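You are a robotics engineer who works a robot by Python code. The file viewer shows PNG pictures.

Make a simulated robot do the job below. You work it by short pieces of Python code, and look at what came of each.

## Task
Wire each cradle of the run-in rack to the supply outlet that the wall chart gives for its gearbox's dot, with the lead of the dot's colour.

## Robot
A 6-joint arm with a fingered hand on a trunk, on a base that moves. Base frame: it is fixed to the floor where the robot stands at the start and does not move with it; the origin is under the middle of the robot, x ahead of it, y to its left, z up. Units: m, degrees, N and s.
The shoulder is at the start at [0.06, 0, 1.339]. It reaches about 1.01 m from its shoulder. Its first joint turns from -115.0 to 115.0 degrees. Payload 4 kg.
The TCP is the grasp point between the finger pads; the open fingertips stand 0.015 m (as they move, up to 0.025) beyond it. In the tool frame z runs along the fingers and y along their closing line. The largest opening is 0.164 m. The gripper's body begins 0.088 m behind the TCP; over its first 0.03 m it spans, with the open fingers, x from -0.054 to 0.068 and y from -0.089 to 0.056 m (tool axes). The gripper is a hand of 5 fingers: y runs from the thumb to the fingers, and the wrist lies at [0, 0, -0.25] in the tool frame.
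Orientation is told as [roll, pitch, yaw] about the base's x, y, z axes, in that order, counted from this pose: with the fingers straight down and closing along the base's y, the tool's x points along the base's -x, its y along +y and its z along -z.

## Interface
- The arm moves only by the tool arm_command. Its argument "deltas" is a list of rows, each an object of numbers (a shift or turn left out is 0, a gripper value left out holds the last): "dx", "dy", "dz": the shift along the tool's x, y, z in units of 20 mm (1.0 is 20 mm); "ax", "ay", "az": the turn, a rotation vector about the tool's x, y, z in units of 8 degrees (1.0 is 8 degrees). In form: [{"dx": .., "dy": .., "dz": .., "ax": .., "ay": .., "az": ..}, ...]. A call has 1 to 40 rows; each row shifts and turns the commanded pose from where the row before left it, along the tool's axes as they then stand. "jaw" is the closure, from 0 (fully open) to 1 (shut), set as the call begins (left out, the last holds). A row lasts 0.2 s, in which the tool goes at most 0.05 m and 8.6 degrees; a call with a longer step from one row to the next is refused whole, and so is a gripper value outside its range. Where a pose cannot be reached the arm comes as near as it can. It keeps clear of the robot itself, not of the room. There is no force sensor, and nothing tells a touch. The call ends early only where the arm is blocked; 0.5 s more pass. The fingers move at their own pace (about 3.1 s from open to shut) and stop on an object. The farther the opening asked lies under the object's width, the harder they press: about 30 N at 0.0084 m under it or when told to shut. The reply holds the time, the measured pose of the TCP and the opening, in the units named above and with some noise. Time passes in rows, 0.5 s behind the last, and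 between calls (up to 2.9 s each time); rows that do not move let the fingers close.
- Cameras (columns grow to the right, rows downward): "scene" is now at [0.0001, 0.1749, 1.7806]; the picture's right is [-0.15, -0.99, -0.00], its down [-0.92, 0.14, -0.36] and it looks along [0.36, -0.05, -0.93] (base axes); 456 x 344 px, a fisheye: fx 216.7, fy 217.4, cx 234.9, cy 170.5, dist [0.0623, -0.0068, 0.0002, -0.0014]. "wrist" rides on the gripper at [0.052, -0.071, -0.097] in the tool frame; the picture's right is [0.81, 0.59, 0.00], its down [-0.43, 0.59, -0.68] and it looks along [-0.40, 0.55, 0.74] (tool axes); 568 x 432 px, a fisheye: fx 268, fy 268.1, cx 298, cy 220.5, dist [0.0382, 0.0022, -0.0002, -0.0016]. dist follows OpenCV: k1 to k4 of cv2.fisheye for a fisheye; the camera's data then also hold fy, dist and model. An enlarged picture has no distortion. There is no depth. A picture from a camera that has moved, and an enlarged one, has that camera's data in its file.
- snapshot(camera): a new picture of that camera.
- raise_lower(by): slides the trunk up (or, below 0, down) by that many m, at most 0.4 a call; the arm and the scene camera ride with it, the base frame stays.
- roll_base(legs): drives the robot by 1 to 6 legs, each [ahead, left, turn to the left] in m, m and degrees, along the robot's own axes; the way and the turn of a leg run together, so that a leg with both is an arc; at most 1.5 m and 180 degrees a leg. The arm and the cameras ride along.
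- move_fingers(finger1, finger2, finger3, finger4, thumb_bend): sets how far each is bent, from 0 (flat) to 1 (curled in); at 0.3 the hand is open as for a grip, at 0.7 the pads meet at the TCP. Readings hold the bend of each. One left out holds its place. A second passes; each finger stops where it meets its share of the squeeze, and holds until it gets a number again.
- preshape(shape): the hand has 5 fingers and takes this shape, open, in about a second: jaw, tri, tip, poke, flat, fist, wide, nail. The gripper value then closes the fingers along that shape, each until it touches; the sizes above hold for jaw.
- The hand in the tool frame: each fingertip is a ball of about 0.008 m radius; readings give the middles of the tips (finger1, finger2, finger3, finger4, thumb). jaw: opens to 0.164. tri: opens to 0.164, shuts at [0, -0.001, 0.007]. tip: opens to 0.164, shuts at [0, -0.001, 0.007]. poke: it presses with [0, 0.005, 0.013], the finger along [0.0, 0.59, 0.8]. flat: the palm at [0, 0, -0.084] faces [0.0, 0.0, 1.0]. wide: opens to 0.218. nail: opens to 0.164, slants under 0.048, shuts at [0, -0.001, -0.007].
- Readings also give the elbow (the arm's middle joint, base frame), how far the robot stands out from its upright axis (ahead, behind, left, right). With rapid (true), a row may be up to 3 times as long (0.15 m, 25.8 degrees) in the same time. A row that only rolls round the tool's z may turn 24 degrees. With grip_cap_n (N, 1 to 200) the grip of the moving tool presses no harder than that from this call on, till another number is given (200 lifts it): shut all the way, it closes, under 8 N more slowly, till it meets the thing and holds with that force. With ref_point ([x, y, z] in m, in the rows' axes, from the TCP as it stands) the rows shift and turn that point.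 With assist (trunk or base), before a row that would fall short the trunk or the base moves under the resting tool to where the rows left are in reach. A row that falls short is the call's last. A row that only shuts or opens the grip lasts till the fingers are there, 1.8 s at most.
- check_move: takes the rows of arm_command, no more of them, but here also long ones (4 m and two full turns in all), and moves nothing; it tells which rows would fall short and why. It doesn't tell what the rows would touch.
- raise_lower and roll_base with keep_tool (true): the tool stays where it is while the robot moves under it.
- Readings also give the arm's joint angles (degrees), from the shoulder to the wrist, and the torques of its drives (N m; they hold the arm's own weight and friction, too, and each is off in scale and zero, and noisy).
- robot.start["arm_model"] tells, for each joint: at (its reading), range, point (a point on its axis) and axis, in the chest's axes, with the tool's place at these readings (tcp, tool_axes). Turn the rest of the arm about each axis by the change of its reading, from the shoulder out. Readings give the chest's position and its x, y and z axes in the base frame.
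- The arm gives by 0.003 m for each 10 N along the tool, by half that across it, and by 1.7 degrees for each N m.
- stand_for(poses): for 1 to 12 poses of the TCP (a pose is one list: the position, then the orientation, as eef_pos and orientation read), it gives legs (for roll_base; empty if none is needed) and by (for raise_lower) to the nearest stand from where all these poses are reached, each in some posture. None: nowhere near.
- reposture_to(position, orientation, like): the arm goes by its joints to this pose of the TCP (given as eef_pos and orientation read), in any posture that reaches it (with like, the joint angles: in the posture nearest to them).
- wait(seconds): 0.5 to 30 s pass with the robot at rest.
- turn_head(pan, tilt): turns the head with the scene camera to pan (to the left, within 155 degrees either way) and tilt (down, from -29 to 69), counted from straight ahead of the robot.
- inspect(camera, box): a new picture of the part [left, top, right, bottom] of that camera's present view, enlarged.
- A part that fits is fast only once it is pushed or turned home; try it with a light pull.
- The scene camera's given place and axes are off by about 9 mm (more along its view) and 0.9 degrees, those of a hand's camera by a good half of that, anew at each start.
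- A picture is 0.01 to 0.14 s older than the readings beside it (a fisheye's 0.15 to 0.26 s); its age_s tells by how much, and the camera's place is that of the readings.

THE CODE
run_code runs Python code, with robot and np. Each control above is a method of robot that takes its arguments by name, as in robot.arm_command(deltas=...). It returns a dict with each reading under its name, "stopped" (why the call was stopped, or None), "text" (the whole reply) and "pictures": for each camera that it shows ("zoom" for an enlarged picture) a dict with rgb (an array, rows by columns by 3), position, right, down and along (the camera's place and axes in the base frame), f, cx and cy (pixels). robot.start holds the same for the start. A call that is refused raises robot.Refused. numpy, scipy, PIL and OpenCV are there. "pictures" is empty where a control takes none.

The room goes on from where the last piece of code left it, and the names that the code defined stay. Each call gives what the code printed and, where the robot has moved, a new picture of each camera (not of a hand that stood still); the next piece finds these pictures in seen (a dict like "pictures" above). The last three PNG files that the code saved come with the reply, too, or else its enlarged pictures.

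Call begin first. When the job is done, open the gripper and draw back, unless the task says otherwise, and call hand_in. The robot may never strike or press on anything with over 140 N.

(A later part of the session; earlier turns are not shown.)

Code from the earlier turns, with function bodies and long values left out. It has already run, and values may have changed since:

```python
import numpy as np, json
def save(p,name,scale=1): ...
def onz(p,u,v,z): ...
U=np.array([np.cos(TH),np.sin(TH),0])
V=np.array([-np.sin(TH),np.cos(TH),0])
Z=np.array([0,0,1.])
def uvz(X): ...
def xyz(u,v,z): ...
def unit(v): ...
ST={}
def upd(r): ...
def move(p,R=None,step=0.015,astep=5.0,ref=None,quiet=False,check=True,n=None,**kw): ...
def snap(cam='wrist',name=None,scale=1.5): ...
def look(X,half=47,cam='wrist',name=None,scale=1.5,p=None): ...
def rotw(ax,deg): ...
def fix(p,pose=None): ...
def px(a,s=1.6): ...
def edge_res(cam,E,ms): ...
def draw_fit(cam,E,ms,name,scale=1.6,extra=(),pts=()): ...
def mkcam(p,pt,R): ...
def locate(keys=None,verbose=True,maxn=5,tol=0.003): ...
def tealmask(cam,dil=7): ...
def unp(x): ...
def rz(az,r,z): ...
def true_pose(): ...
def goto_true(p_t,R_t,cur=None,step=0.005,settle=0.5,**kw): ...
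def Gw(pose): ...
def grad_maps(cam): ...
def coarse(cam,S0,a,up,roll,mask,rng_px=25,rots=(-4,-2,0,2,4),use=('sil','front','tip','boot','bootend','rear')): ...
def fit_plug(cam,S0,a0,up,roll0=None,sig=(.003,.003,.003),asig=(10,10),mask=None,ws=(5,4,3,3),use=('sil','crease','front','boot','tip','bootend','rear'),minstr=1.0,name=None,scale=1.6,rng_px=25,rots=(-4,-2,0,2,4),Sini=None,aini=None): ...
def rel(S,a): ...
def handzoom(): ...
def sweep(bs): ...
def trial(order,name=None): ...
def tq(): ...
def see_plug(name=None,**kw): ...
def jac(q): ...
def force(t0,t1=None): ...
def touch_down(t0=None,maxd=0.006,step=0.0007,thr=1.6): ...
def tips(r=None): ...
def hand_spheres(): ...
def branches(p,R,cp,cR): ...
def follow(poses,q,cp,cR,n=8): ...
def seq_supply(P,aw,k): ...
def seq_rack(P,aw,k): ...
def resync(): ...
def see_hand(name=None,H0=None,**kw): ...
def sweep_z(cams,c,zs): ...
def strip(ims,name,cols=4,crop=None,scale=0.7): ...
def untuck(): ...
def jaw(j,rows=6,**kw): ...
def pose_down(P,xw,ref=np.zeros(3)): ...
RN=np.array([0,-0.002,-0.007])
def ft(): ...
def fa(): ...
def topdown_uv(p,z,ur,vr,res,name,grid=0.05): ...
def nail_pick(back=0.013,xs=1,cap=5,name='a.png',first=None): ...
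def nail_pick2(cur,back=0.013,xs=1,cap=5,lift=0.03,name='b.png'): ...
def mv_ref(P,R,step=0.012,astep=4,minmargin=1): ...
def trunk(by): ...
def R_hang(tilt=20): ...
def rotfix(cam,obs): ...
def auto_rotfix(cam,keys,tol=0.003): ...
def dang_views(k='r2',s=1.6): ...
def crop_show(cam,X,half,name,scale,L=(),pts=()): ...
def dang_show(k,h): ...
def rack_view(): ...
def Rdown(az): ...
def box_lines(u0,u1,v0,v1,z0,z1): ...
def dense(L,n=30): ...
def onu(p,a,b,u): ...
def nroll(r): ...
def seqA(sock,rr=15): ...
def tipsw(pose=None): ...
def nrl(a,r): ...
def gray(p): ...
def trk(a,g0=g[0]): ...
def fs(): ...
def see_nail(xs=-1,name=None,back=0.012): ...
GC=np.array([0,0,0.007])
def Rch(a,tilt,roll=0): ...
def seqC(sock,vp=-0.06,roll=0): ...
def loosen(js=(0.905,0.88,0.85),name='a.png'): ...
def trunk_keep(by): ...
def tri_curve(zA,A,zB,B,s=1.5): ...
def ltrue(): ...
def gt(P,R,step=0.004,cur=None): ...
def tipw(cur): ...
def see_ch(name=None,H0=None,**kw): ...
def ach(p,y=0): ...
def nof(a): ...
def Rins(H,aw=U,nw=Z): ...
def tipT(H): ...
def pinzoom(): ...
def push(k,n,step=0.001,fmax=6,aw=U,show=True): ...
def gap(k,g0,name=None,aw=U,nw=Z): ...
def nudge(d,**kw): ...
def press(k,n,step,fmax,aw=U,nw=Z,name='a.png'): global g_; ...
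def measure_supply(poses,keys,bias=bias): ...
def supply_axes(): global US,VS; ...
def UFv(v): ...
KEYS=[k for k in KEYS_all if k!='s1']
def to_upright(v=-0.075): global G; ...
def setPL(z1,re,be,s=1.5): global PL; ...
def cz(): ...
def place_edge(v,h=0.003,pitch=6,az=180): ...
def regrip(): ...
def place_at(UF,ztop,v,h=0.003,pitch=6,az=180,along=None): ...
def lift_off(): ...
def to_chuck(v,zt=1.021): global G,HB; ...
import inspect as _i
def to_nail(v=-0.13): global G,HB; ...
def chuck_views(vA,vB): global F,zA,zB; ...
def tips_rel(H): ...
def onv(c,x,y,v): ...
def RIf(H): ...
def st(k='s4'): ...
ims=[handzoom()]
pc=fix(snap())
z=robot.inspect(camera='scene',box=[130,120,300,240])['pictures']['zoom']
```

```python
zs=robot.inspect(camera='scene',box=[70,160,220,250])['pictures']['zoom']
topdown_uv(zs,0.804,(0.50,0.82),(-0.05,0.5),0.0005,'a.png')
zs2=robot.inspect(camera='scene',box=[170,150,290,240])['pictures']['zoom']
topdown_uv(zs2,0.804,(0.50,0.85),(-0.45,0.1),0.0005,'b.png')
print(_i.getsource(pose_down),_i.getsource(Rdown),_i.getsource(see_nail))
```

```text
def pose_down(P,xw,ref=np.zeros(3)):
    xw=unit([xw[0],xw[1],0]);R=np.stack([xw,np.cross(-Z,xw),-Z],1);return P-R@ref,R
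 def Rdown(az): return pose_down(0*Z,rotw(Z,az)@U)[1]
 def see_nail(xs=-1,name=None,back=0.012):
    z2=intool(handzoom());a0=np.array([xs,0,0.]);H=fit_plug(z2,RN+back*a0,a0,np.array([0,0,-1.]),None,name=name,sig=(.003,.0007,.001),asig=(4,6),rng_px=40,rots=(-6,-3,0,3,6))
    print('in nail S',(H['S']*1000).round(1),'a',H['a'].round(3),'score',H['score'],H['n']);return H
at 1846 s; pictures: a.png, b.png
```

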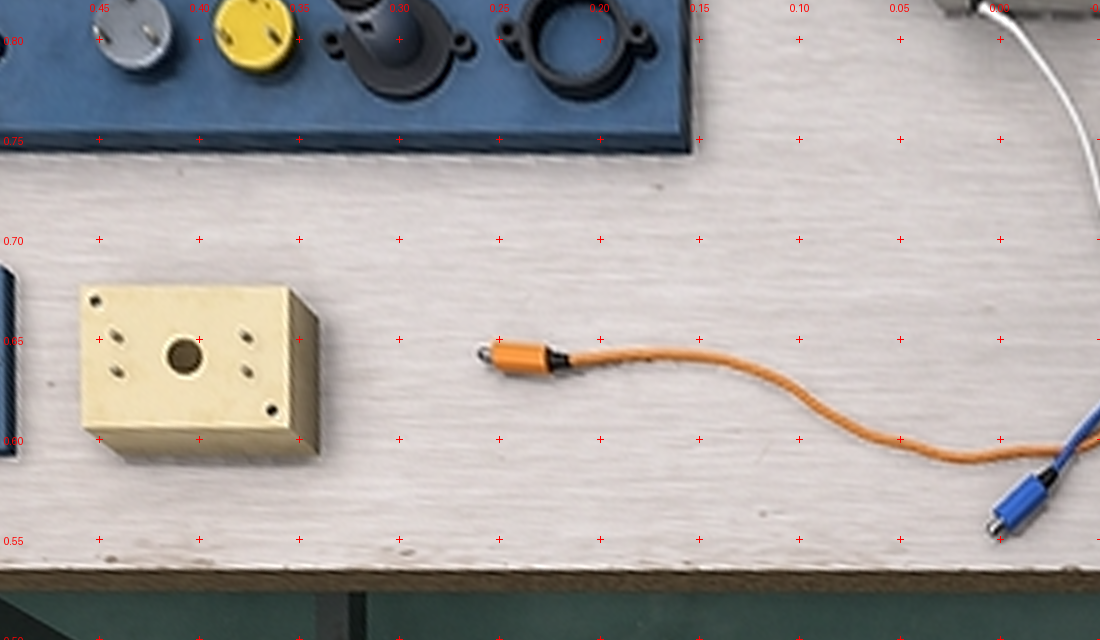

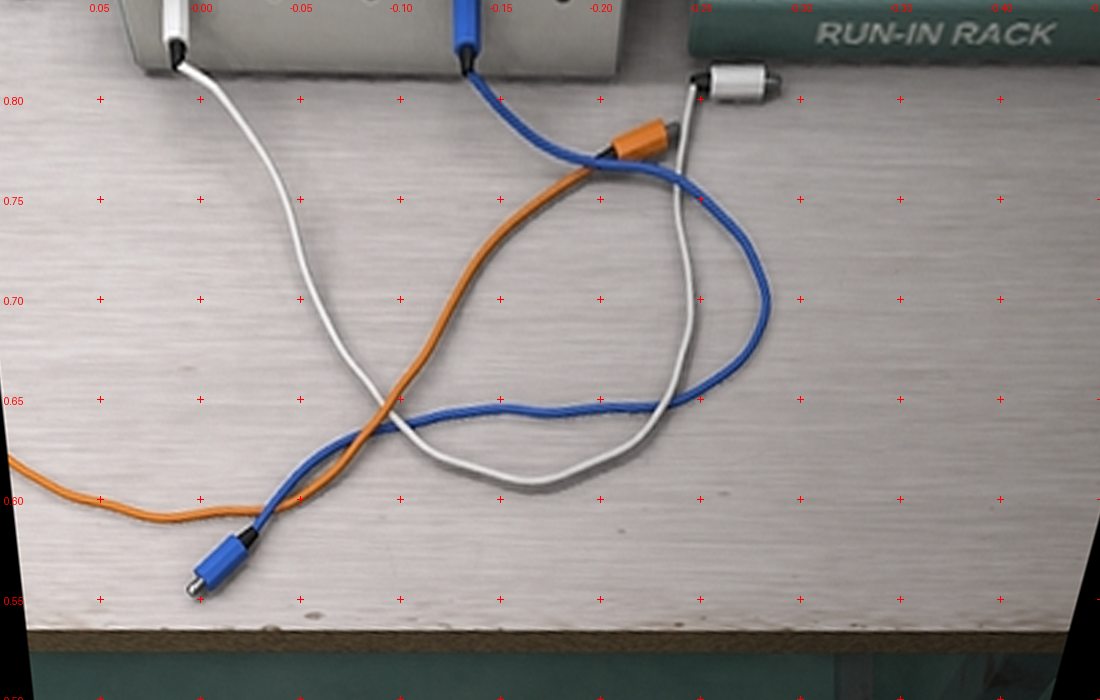

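```python
ZP=0.807
mv_ref(xyz(0.62,-0.10,1.0),Rdown(160),step=0.025)
mv_ref(xyz(0.545,-0.01,0.89),Rdown(135),step=0.02);upd(robot.wait(seconds=0.5))
pc=fix(snap());z1=mkcam(look(xyz(0.545,-0.01,0.807),70,p=pc,name='a.png'),*pc['tool'])
```

```text
G [ 0.6198 -0.1027  1.0021] err mm [-0.2 -2.7  2.1] deg [-0.09  0.2   0.2 ] q [-27.9  22.8   0.  108.6  -0.1  48.6 -42.5]
G [ 0.5439 -0.0102  0.8914] err mm [-1.1 -0.2  1.4] deg [-0.19 -0.31  0.  ] q [-41.5  33.7   0.  111.6  -0.3  34.4  -3.6]
at 1852 s; pictures: scene, wrist, a.png
```

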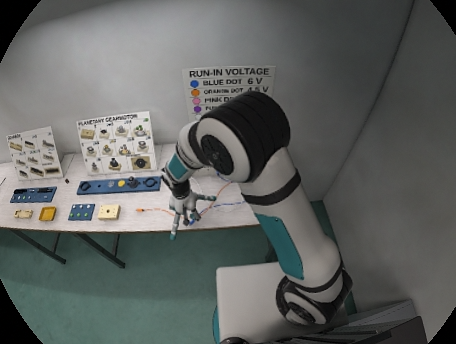

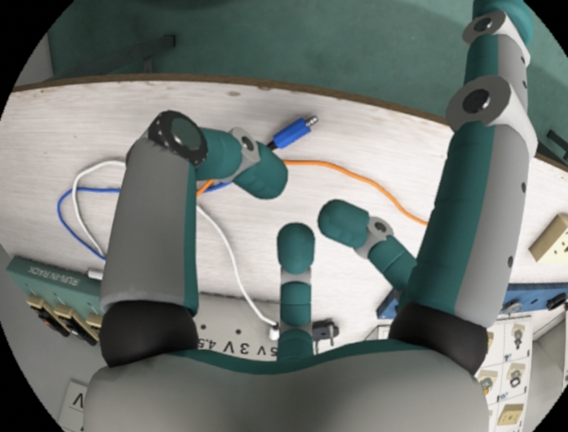

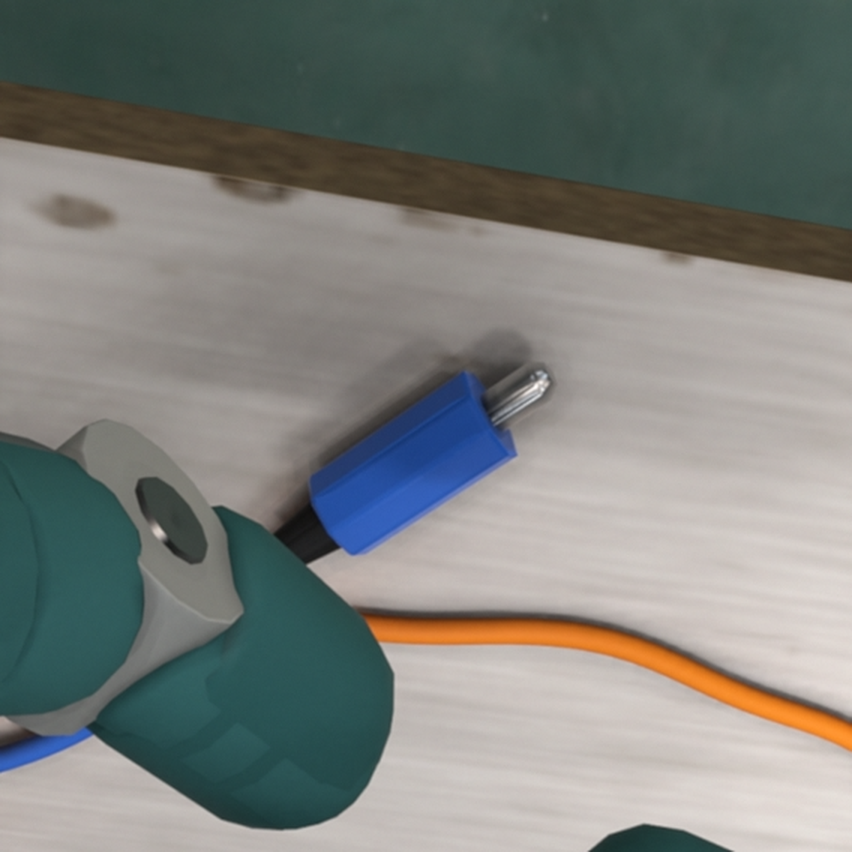

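```python
Sx=onz(z1,*px((494,414),1.5),ZP);Rx=onz(z1,*px((330,516),1.5),ZP);PL=dict(S=Sx,a=unit(Sx-Rx),roll=None)
cur=see_plug('a.png',rng_px=40)
a_=PL['a'];b_=np.cross(-Z,a_)
for q_ in [(370,626),(450,632),(560,632),(640,650),(720,690),(20,752)]:
    X=onz(z1,*px(q_,1.5),0.803)-PL['S'];print(q_,'along %.1f side %.1f'%(X@a_*1000,X@b_*1000))
print(fa())
```

```text
plug [ 0.536  -0.0035  0.807 ] [-0.6918  0.7221  0.0031] score 50.9 82 [-0.42 -0.25 -0.21] [ 0.2 -2. ]
(370, 626) along -33.0 side 18.0
(450, 632) along -23.9 side 25.5
(560, 632) along -10.4 side 34.8
(640, 650) along -2.1 side 44.3
(720, 690) along 4.6 side 57.5
(20, 752) along -92.4 side 4.5
[[113, -37, -11], [12, 16, -8], [-11, 16, -7], [-111, -36, -9], [0, -20, -7]]
at 1852 s; pictures: a.png
```

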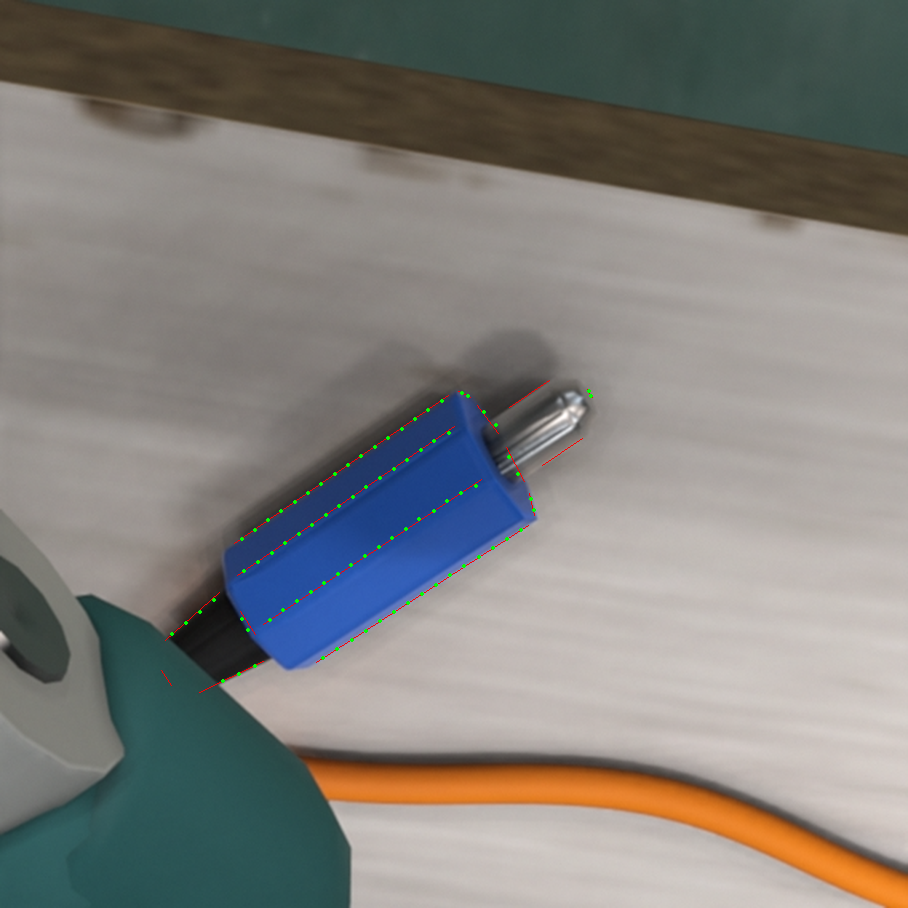

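```python
cur=nail_pick(back=0.0108,xs=1)
nail_pick2(cur,back=0.0108,xs=1,lift=0.03)
```

```text
G [ 0.5435 -0.0126  0.8429] err mm [ 0.1 -1.3  0.9] deg [-0.27 -0.12  0.23] q [-41.4  39.9   0.  110.5  -0.3  29.4  -2.7]
plug [ 0.5365 -0.0042  0.807 ] [-0.6912  0.7226 -0.0033] score 36.0 60 [-0.62  0.81 -0.48] [-0.2  0. ]
plug [ 0.5361 -0.0032  0.807 ] [-0.6983  0.7157  0.0098] score 42.2 83 [1.15 0.59 0.11] [ 0.6 -0.6]
G [ 0.5447 -0.0102  0.8105] err mm [1.1 0.1 1.5] deg [-0.14 -0.18 -0.03] q [-41.4  44.5   0.  108.8  -0.4  26.9  -3. ]
1.0 cmd z 0.8080 [ 0.5449 -0.0124  0.8108] [-0.3  0.   0.5] [ 0.34 -0.07 -0.04]
2.0 cmd z 0.8070 [ 0.5441 -0.011   0.8093] [-0.1 -0.2  0.6] [ 0.02 -0.03 -0.06]
3.0 cmd z 0.8060 [ 0.5439 -0.011   0.8092] [ 0.3 -0.2  2.2] [1.36 0.01 0.04]
0.0085 [[6.8, 11.2, -6.2], [-7.1, 11.4, -7.1], [-0.2, -12.7, -7.3]] [ 1.2 -2.   5.5]
G [ 0.5433 -0.0116  0.8354] err mm [-0.3 -1.3 -0.6] deg [ 0.09  0.04 -0.03] q [-41.3  41.    0.  109.9   0.3  29.3  -3.6]
0.008 [[6.8, 10.9, -6.7], [-7.1, 11.4, -7.1], [-0.2, -12.7, -7.3]]
at 1864 s; pictures: scene, wrist, a.png, b.png
```

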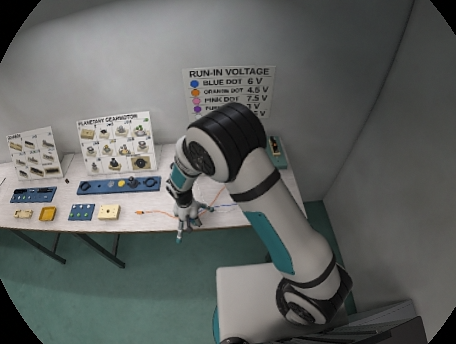

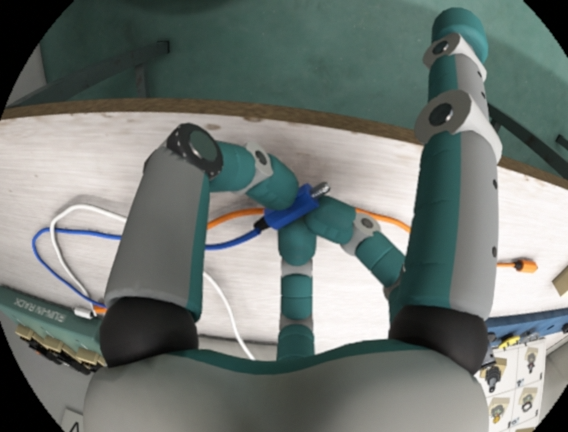

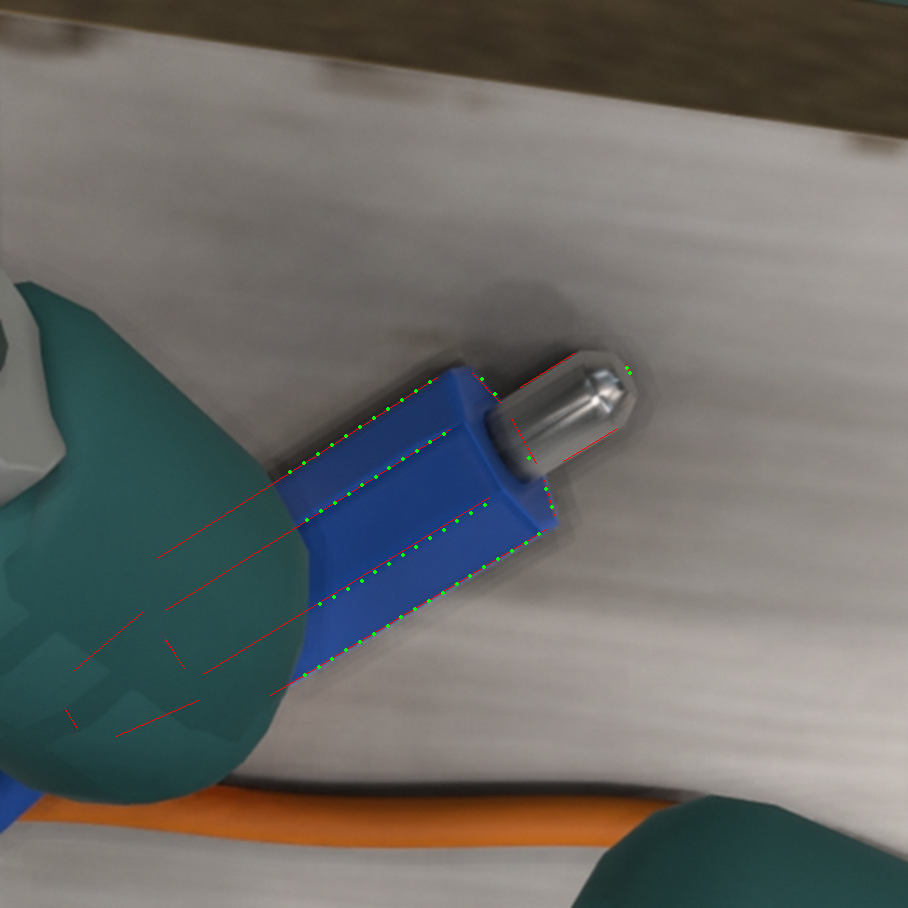

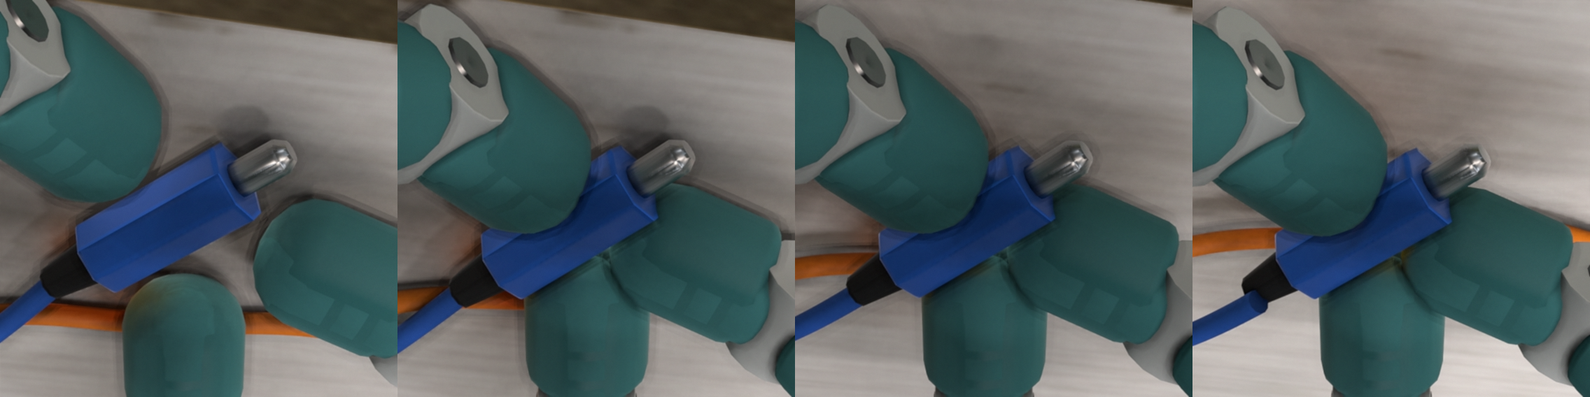

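```python
ims=[handzoom()]
mv_ref(xyz(0.585,0.01,0.845),Rdown(110),step=0.008);upd(robot.wait(seconds=0.5));ims.append(handzoom())
mv_ref(xyz(0.625,0.012,0.84),Rdown(80),step=0.008);upd(robot.wait(seconds=0.5));ims.append(handzoom())
strip(ims,'a.png');p=snap(name='b.png')
```

```text
G [0.5845 0.0095 0.845 ] err mm [-0.5 -0.5  0. ] deg [-0.2 -0.   0.3] q [-40.1  44.    0.  101.3  -0.2  34.6  19.6]
G [0.6245 0.0122 0.8412] err mm [-0.4  0.2  1.2] deg [-0.19 -0.12 -0.1 ] q [-37.6  48.    0.   94.1  -0.2  37.7  47.5]
at 1869 s; pictures: scene, wrist, a.png, b.png
```

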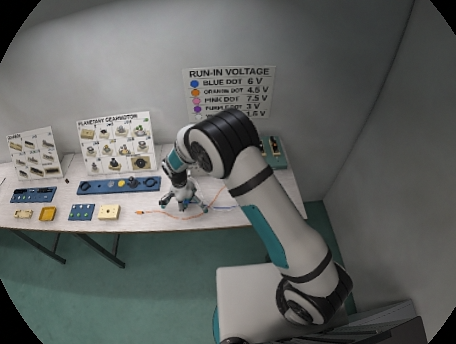

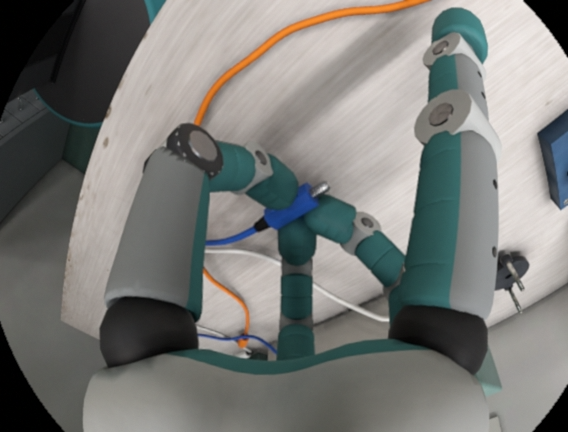

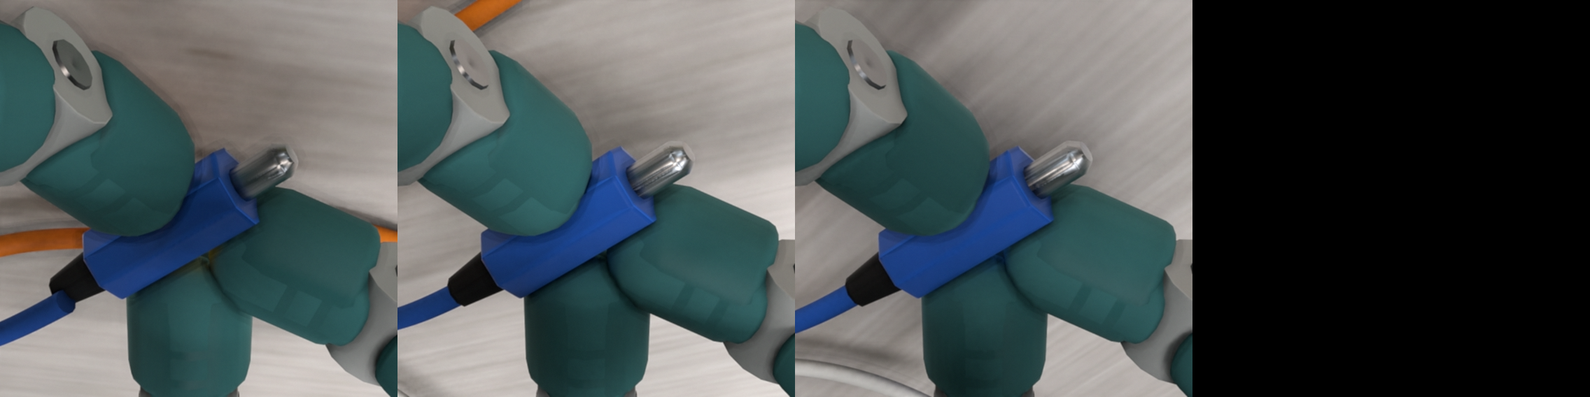

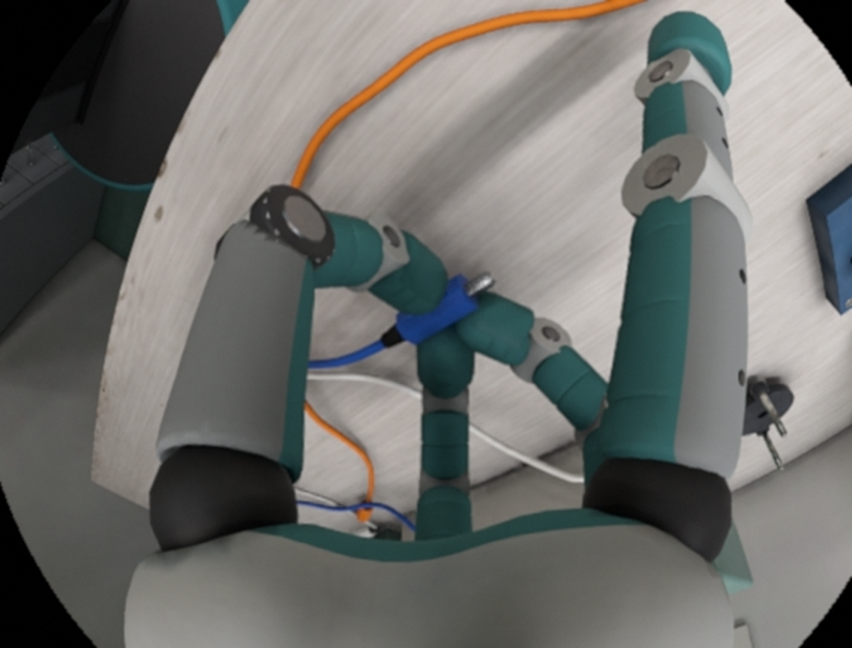

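```python
G=RN+np.array([-0.025,0,0]);Pb=ST['cp_']+ST['cR_']@G
ims=[]
for az in (120,80,45,80):
    mv_ref(Pb,Rdown(az),step=0.008,astep=6);upd(robot.wait(seconds=0.5));ims.append(robot.inspect(camera='wrist',box=[200,150,340,290])['pictures']['zoom'])
G=RN.copy()
strip(ims,'a.png')
```

```text
G [ 0.6193 -0.0141  0.8428] err mm [-1.2 -1.4  2.7] deg [-0.2  -0.04 -0.3 ] q [-38.5  46.2   0.   97.6  -0.1  35.9   8.5]
G [ 0.6217 -0.0125  0.8424] err mm [1.1 0.  2.3] deg [-0.31  0.06 -0.2 ] q [-37.6  48.    0.   93.9  -0.2  38.   47.6]
G [ 0.6217 -0.013   0.8407] err mm [ 1.1 -0.5  0.6] deg [-0.27  0.1  -0.2 ] q [-36.2  48.7   0.   92.7  -0.2  38.5  81.1]
G [ 0.6206 -0.0127  0.8415] err mm [-0.1 -0.1  1.5] deg [0.  0.  0.1] q [-37.6  48.    0.   94.1   0.   37.9  47.2]
at 1879 s; pictures: scene, wrist, a.png
```

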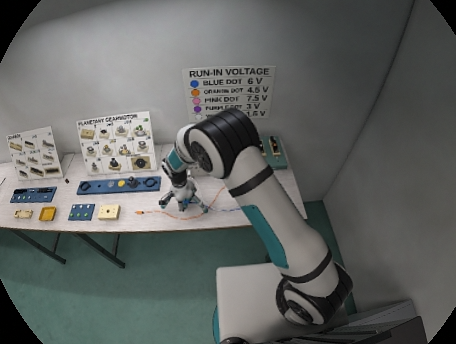

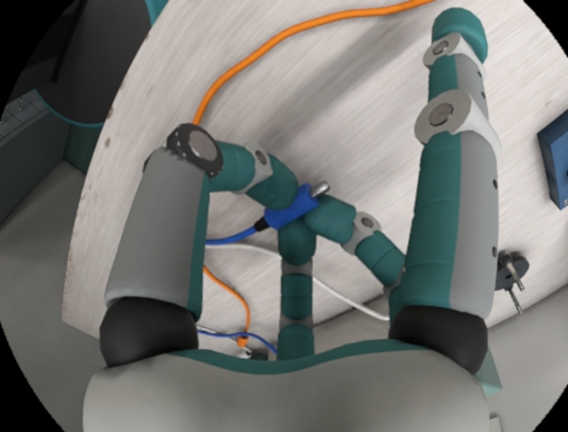

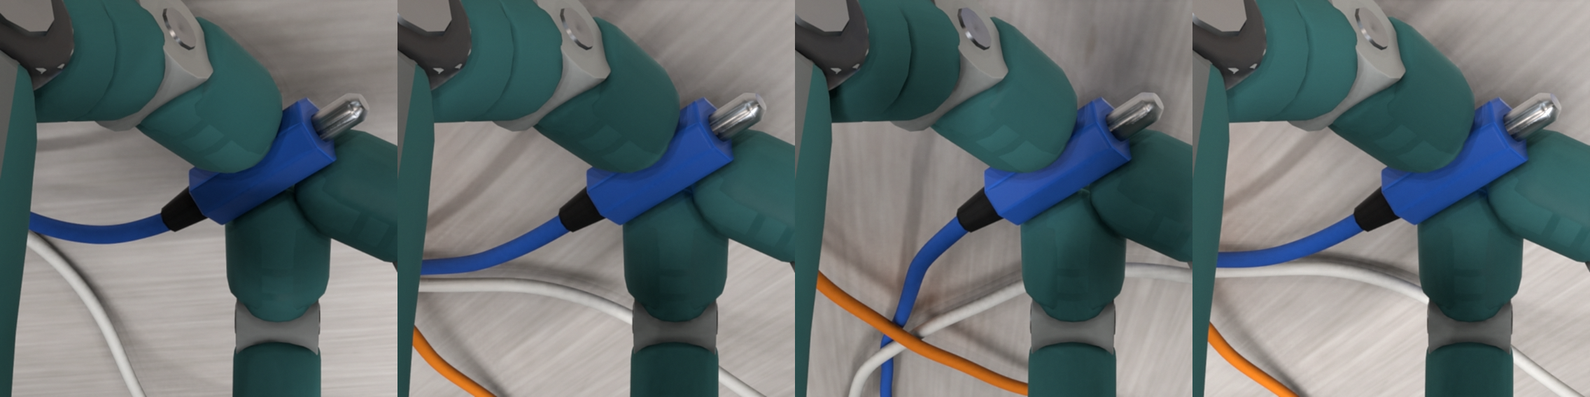

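```python
def put_down(P,R,zs=0.8012):
    P=P.copy();P[2]=zs+0.022
    mv_ref(P,R,step=0.008);jaw(1.0,2,grip_cap_n=4);t0=tq()
    P[2]=zs+0.0105;goto_true(P-R@G,R,step=0.004,quiet=True);print(uvz(Gw(true_pose())),force(t0).round(1))
    loosen(js=(0.90,0.87,0.85));lift_off()
put_down(xyz(0.625,0.012,0.8),Rdown(85))
move(ST['cp_']+0.12*Z,step=0.02)
```

```text
G [0.6252 0.012  0.8236] err mm [ 0.2 -0.1  0.4] deg [-0.08 -0.18 -0.3 ] q [-37.6  50.    0.   93.6  -0.2  36.1  42.7]
[0.6252 0.0122 0.8144] [ 0.2 -1.2  4.6]
0.0243
G [0.6245 0.0115 0.9521] err mm [-0.2 -0.9  3.7] deg [ 0.09 -0.19 -0.03] q [-37.5  36.1   0.   95.8   0.4  47.9  41.7]
at 1894 s; pictures: scene, wrist, a.png
```

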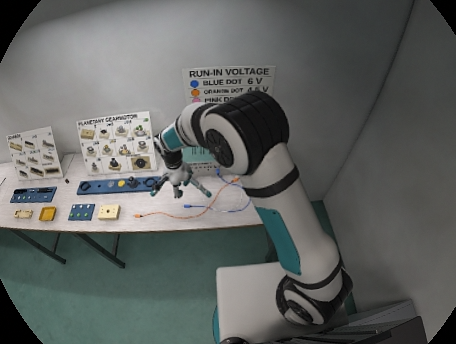

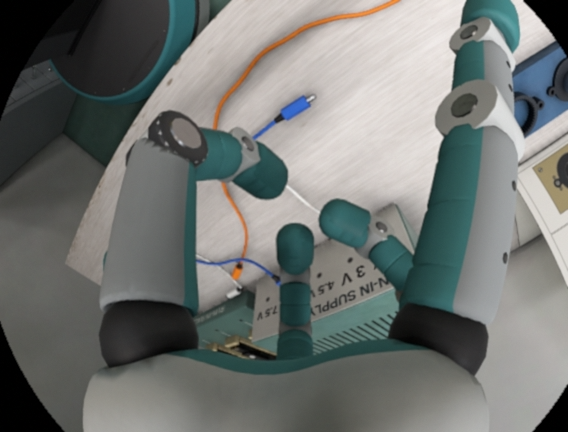

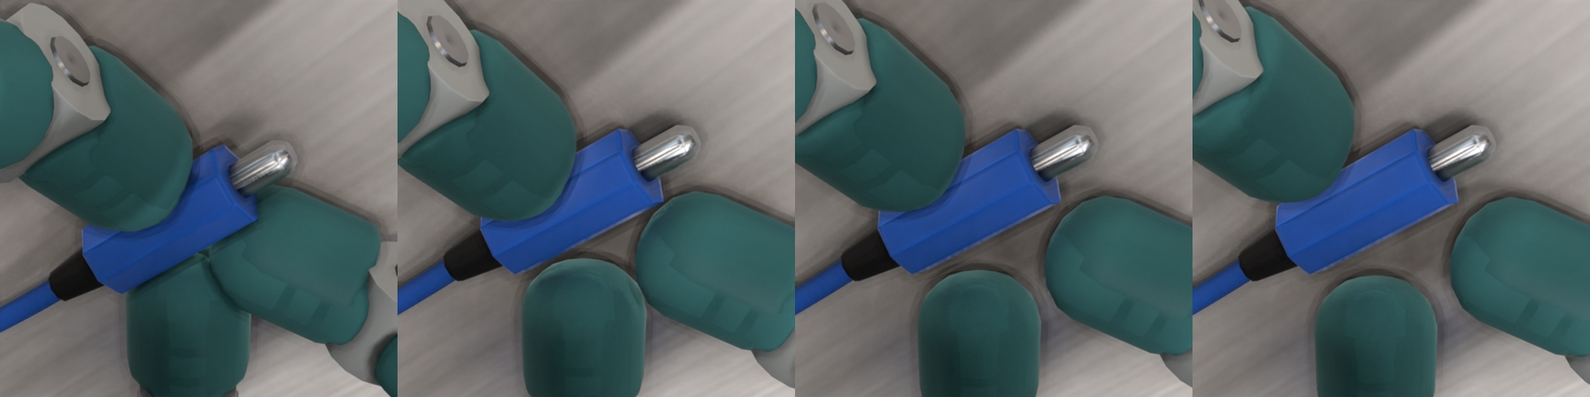

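```python
mv_ref(xyz(0.67,-0.15,0.95),Rdown(150),step=0.02)
upd(robot.preshape(shape='poke'));upd(robot.wait(seconds=1));print(fa(),ST['r']['bend'])
GP=np.array([0,0.0005,0.0075]);G=GP.copy()
mv_ref(xyz(0.68,-0.15,0.89),Rdown(180),step=0.015);upd(robot.wait(seconds=0.5))
pc=fix(snap(name='a.png'));topdown_uv(pc,0.803,(0.58,0.80),(-0.32,-0.04),0.0003,'b.png')
```

```text
G [ 0.6681 -0.152   0.9519] err mm [-1.9 -2.   1.9] deg [-0.06  0.08 -0.5 ] q [-20.7  31.1   0.  104.3   0.   44.5 -39.3]
[[26, -8, -32], [15, 22, -32], [-17, 22, -32], [-25, -8, -32], [0, 0, 7]] [0.75, 0.76, 0.75, 0.75, 0.84]
G [ 0.68   -0.1486  0.8904] err mm [-0.   1.5  0.4] deg [-0.32  0.01  0.1 ] q [-20.3  37.1   0.  102.4  -0.3  40.4 -70. ]
at 1903 s; pictures: scene, wrist, a.png, b.png
```

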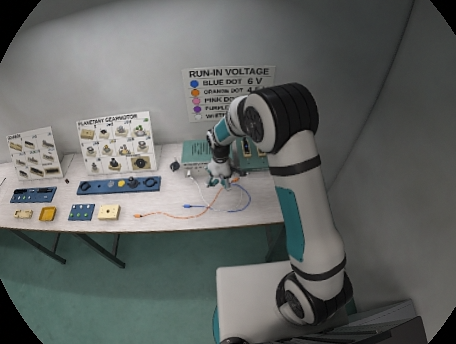

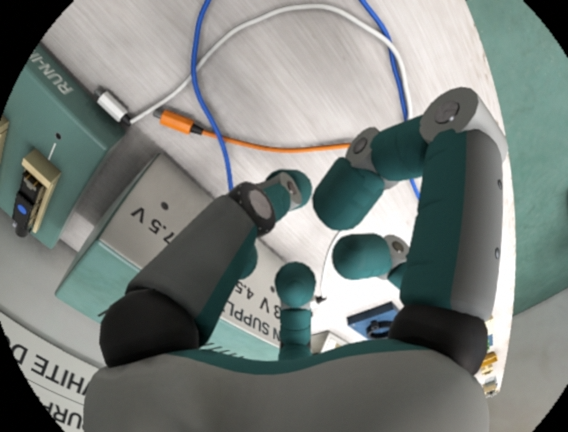

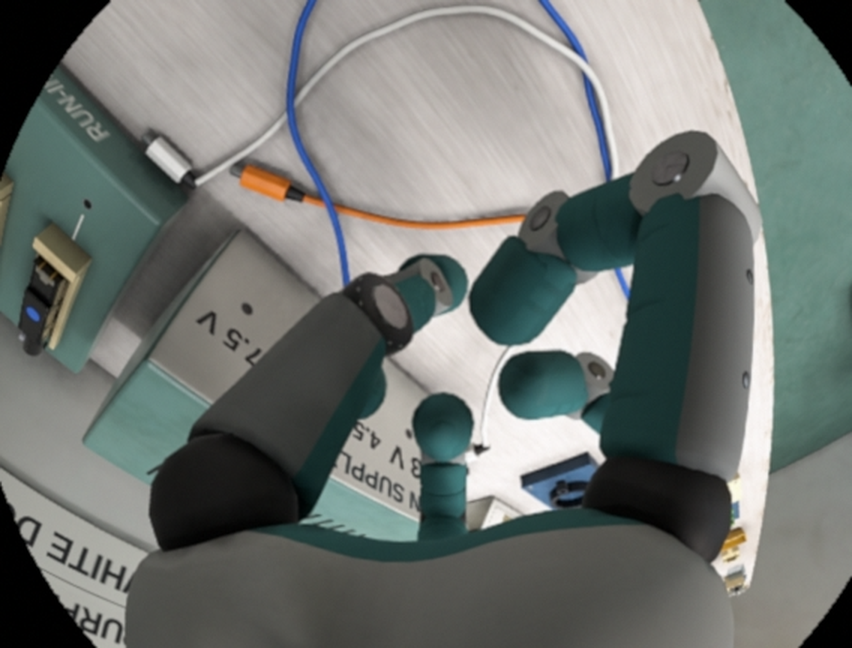

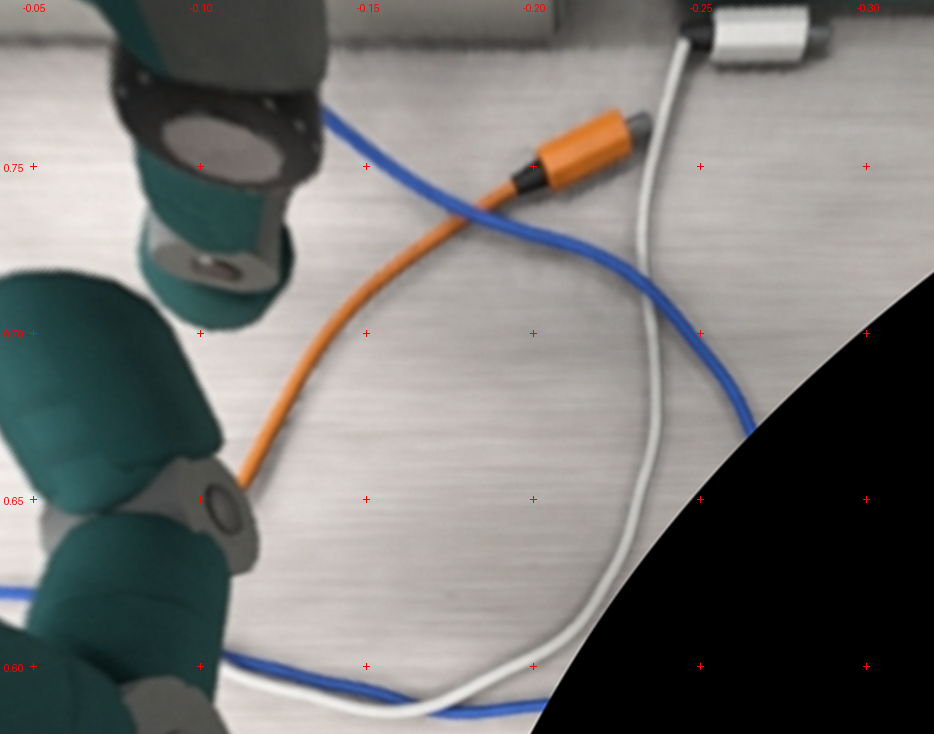

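```python
RP=rotw(V,-20)@Rdown(180)
mv_ref(xyz(0.697,-0.1362,0.85),RP,step=0.01)
cur=gt(xyz(0.697,-0.1362,0.822),RP,step=0.008)
t0=tq();ims=[handzoom()]
touch_down(t0,maxd=0.014,step=0.001,thr=1.8)
ims.append(handzoom());strip(ims,'a.png')
```

```text
G [ 0.6952 -0.1365  0.8517] err mm [-1.8 -0.3  1.7] deg [-0.21 -0.03 -0.17] q [-24.7  37.5   0.  113.8 -39.4  13.1 -28.4]
ring [ 695.5 -136.1  823.3] want [ 697.  -136.2  822. ]
1.0 cmd z 0.8207 [ 0.6972 -0.1354  0.8228] [-1.   0.1  1.7] [0.8  0.05 0.01]
2.0 cmd z 0.8197 [ 0.6978 -0.1351  0.822 ] [-1.  -0.2  1.4] [ 0.41 -0.12 -0.09]
3.0 cmd z 0.8187 [ 0.6974 -0.1351  0.8214] [ 0.1 -0.6  0.2] [-0.13  0.01 -0.15]
4.0 cmd z 0.8177 [ 0.6971 -0.1354  0.8208] [-0.4 -0.3  0.7] [ 0.24 -0.1  -0.08]
5.0 cmd z 0.8167 [ 0.6978 -0.1352  0.8197] [-0.9 -0.4  1.2] [ 0.33 -0.1  -0.12]
6.0 cmd z 0.8157 [ 0.6962 -0.135   0.8188] [-1.1 -0.3  1.4] [ 0.41 -0.13 -0.1 ]
7.0 cmd z 0.8147 [ 0.6961 -0.1347  0.8176] [-0.8 -0.3  1.2] [ 0.37 -0.12 -0.09]
8.0 cmd z 0.8137 [ 0.6964 -0.1351  0.8162] [-0.8 -0.3  1.2] [ 0.33 -0.12 -0.1 ]
9.0 cmd z 0.8127 [ 0.6984 -0.1352  0.8147] [-1.1 -0.2  1.1] [ 0.11 -0.06 -0.1 ]
10.0 cmd z 0.8117 [ 0.6976 -0.1352  0.8141] [ 1.5 -0.3 -1.7] [-0.58  0.06 -0.02]
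11.0 cmd z 0.8107 [ 0.6975 -0.1357  0.8127] [-0.6 -0.2  0.8] [ 0.2  -0.1  -0.08]
12.0 cmd z 0.8097 [ 0.6967 -0.1346  0.8123] [-0.2  0.3 -0.1] [ 0.03 -0.12  0.07]
13.0 cmd z 0.8087 [ 0.6987 -0.1352  0.8114] [ 0.3 -0.4  0.3] [ 0.03 -0.12 -0.09]
14.0 cmd z 0.8077 [ 0.6984 -0.1358  0.8111] [ 1.2 -0.2  1.9] [1.57 0.07 0.09]
at 1914 s; pictures: scene, wrist, a.png
```

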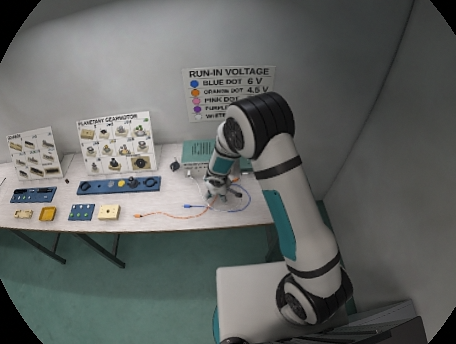

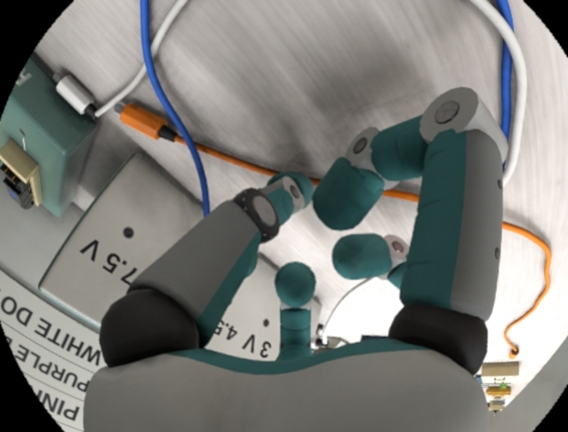

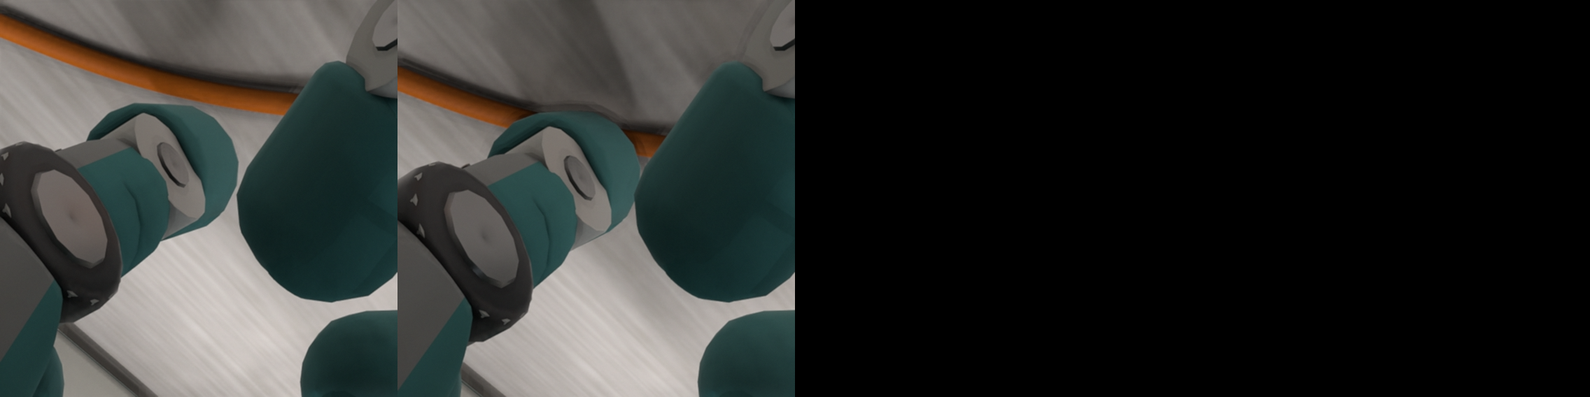

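```python
ps=[]
for i in range(3):
    move(ST['cp_']-0.019*U-0.005*V,step=0.005,quiet=True);print(uvz(Gw(true_pose())),force(t0).round(1),fa()[4]);ps.append(snap())
strip(ps,'a.png',cols=3,scale=1)
```

```text
[ 0.6786 -0.1405  0.8116] [1.  0.2 3.6] [0, 1, 6]
[ 0.66   -0.1437  0.8123] [2.2 1.5 4.3] [0, -1, 7]
[ 0.6406 -0.149   0.8109] [1.7 2.1 4.8] [0, 1, 6]
at 1918 s; pictures: scene, wrist, a.png
```

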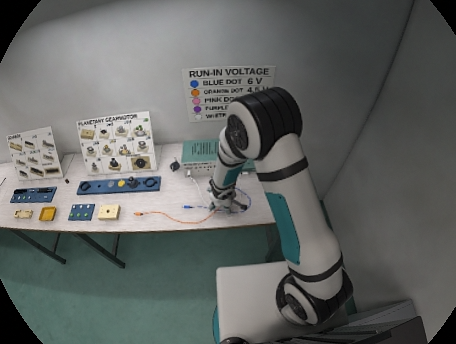

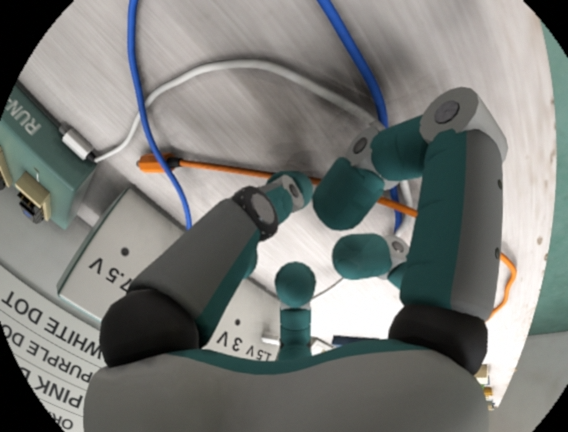

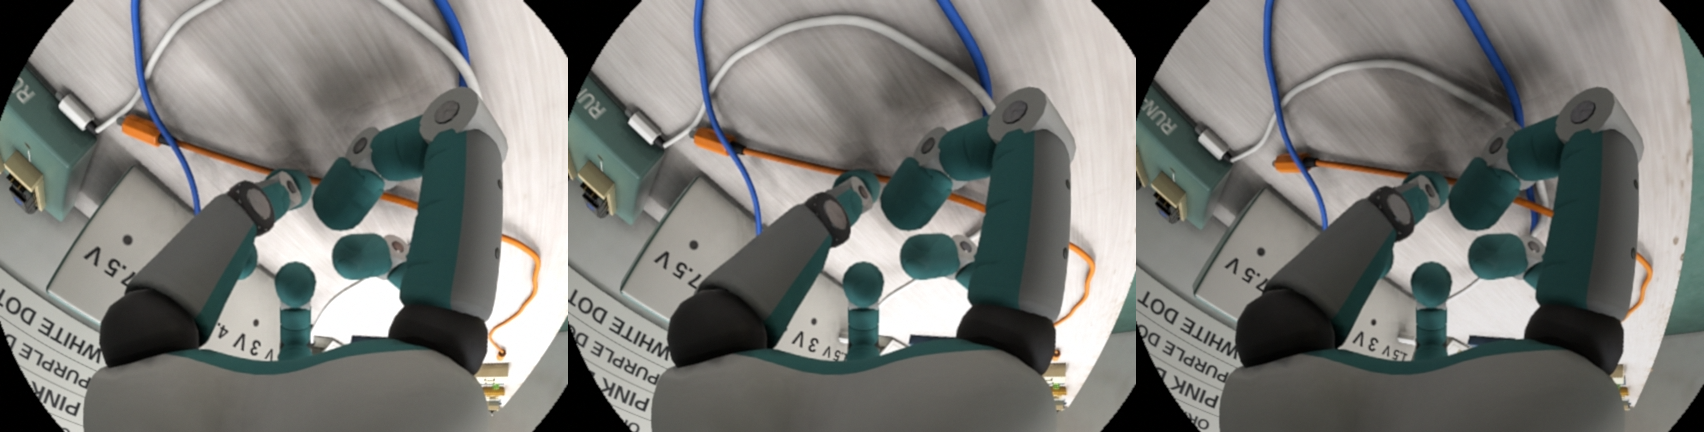

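```python
move(ST['cp_']+0.02*Z,step=0.006,quiet=True)
mv_ref(xyz(0.66,-0.12,0.90),Rdown(180),step=0.012);upd(robot.wait(seconds=0.5))
pc=fix(snap(name='a.png'));topdown_uv(pc,0.804,(0.52,0.80),(-0.32,0.0),0.0003,'b.png')
```

```text
G [ 0.6582 -0.1195  0.9015] err mm [-1.8  0.5  1.5] deg [-0.06  0.13 -0.2 ] q [-24.1  35.    0.  104.3  -0.1  40.6 -66. ]
at 1921 s; pictures: scene, wrist, a.png, b.png
```

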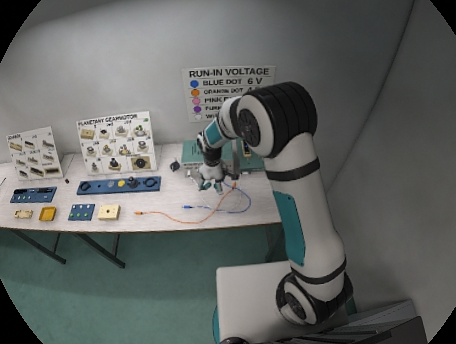

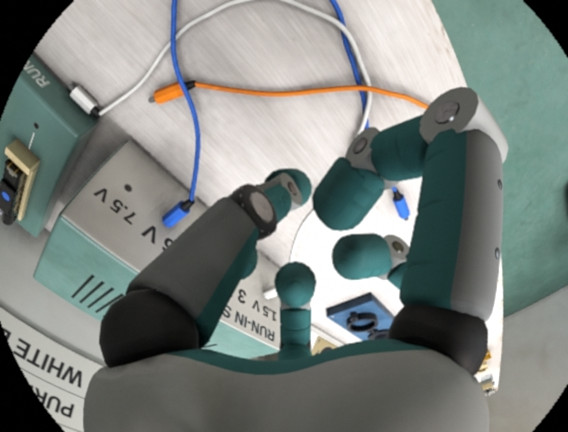

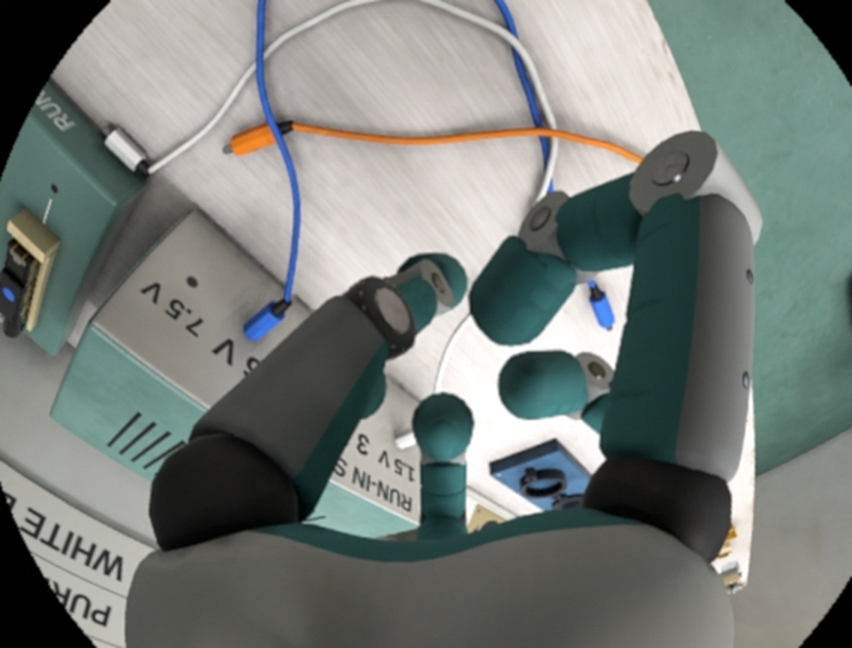

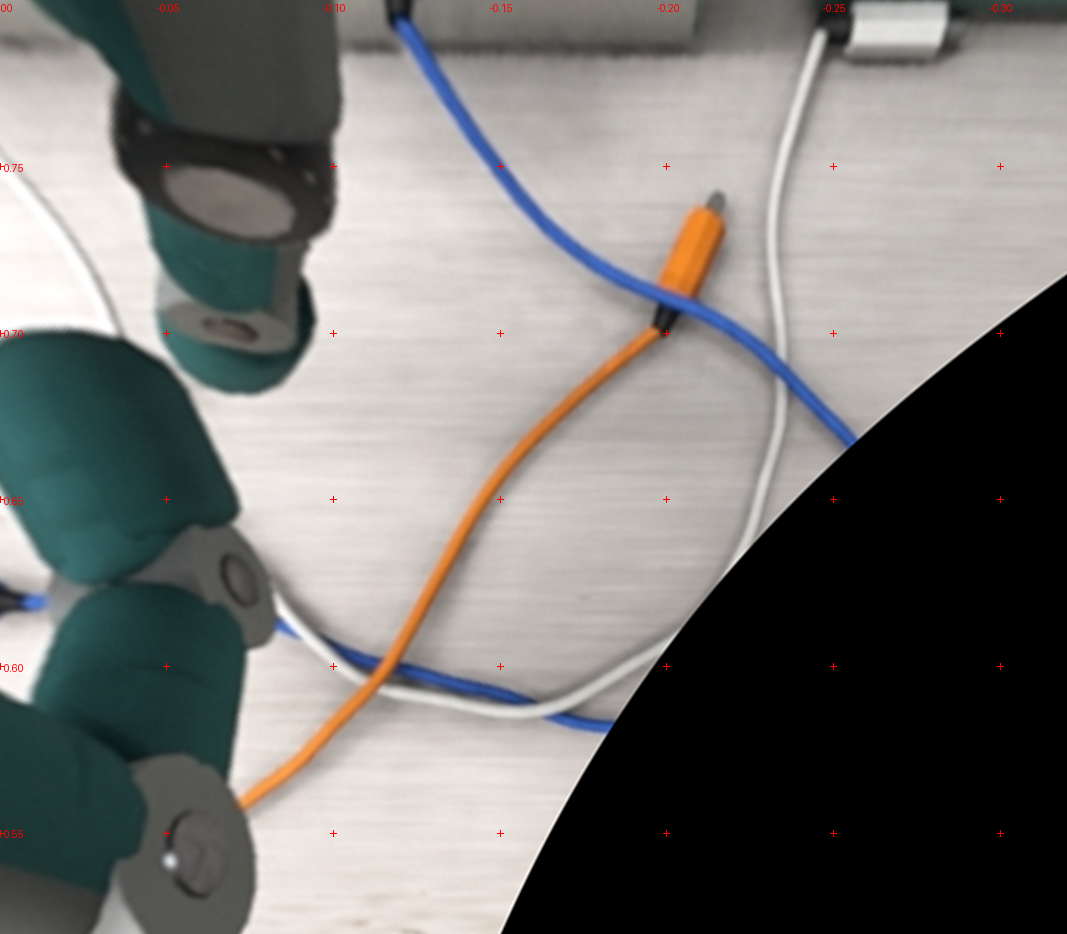

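```python
mv_ref(xyz(0.60,0.13,0.91),Rdown(180),step=0.02);upd(robot.wait(seconds=0.5))
pc=fix(snap(name='a.png'));topdown_uv(pc,0.804,(0.48,0.75),(-0.12,0.36),0.0004,'b.png')
```

```text
G [0.6008 0.1318 0.9102] err mm [0.8 1.9 0.2] deg [-0.15  0.16 -0.2 ] q [-47.8  47.    0.   80.6  -0.2  52.4 -42.4]
at 1925 s; pictures: scene, wrist, a.png, b.png
```

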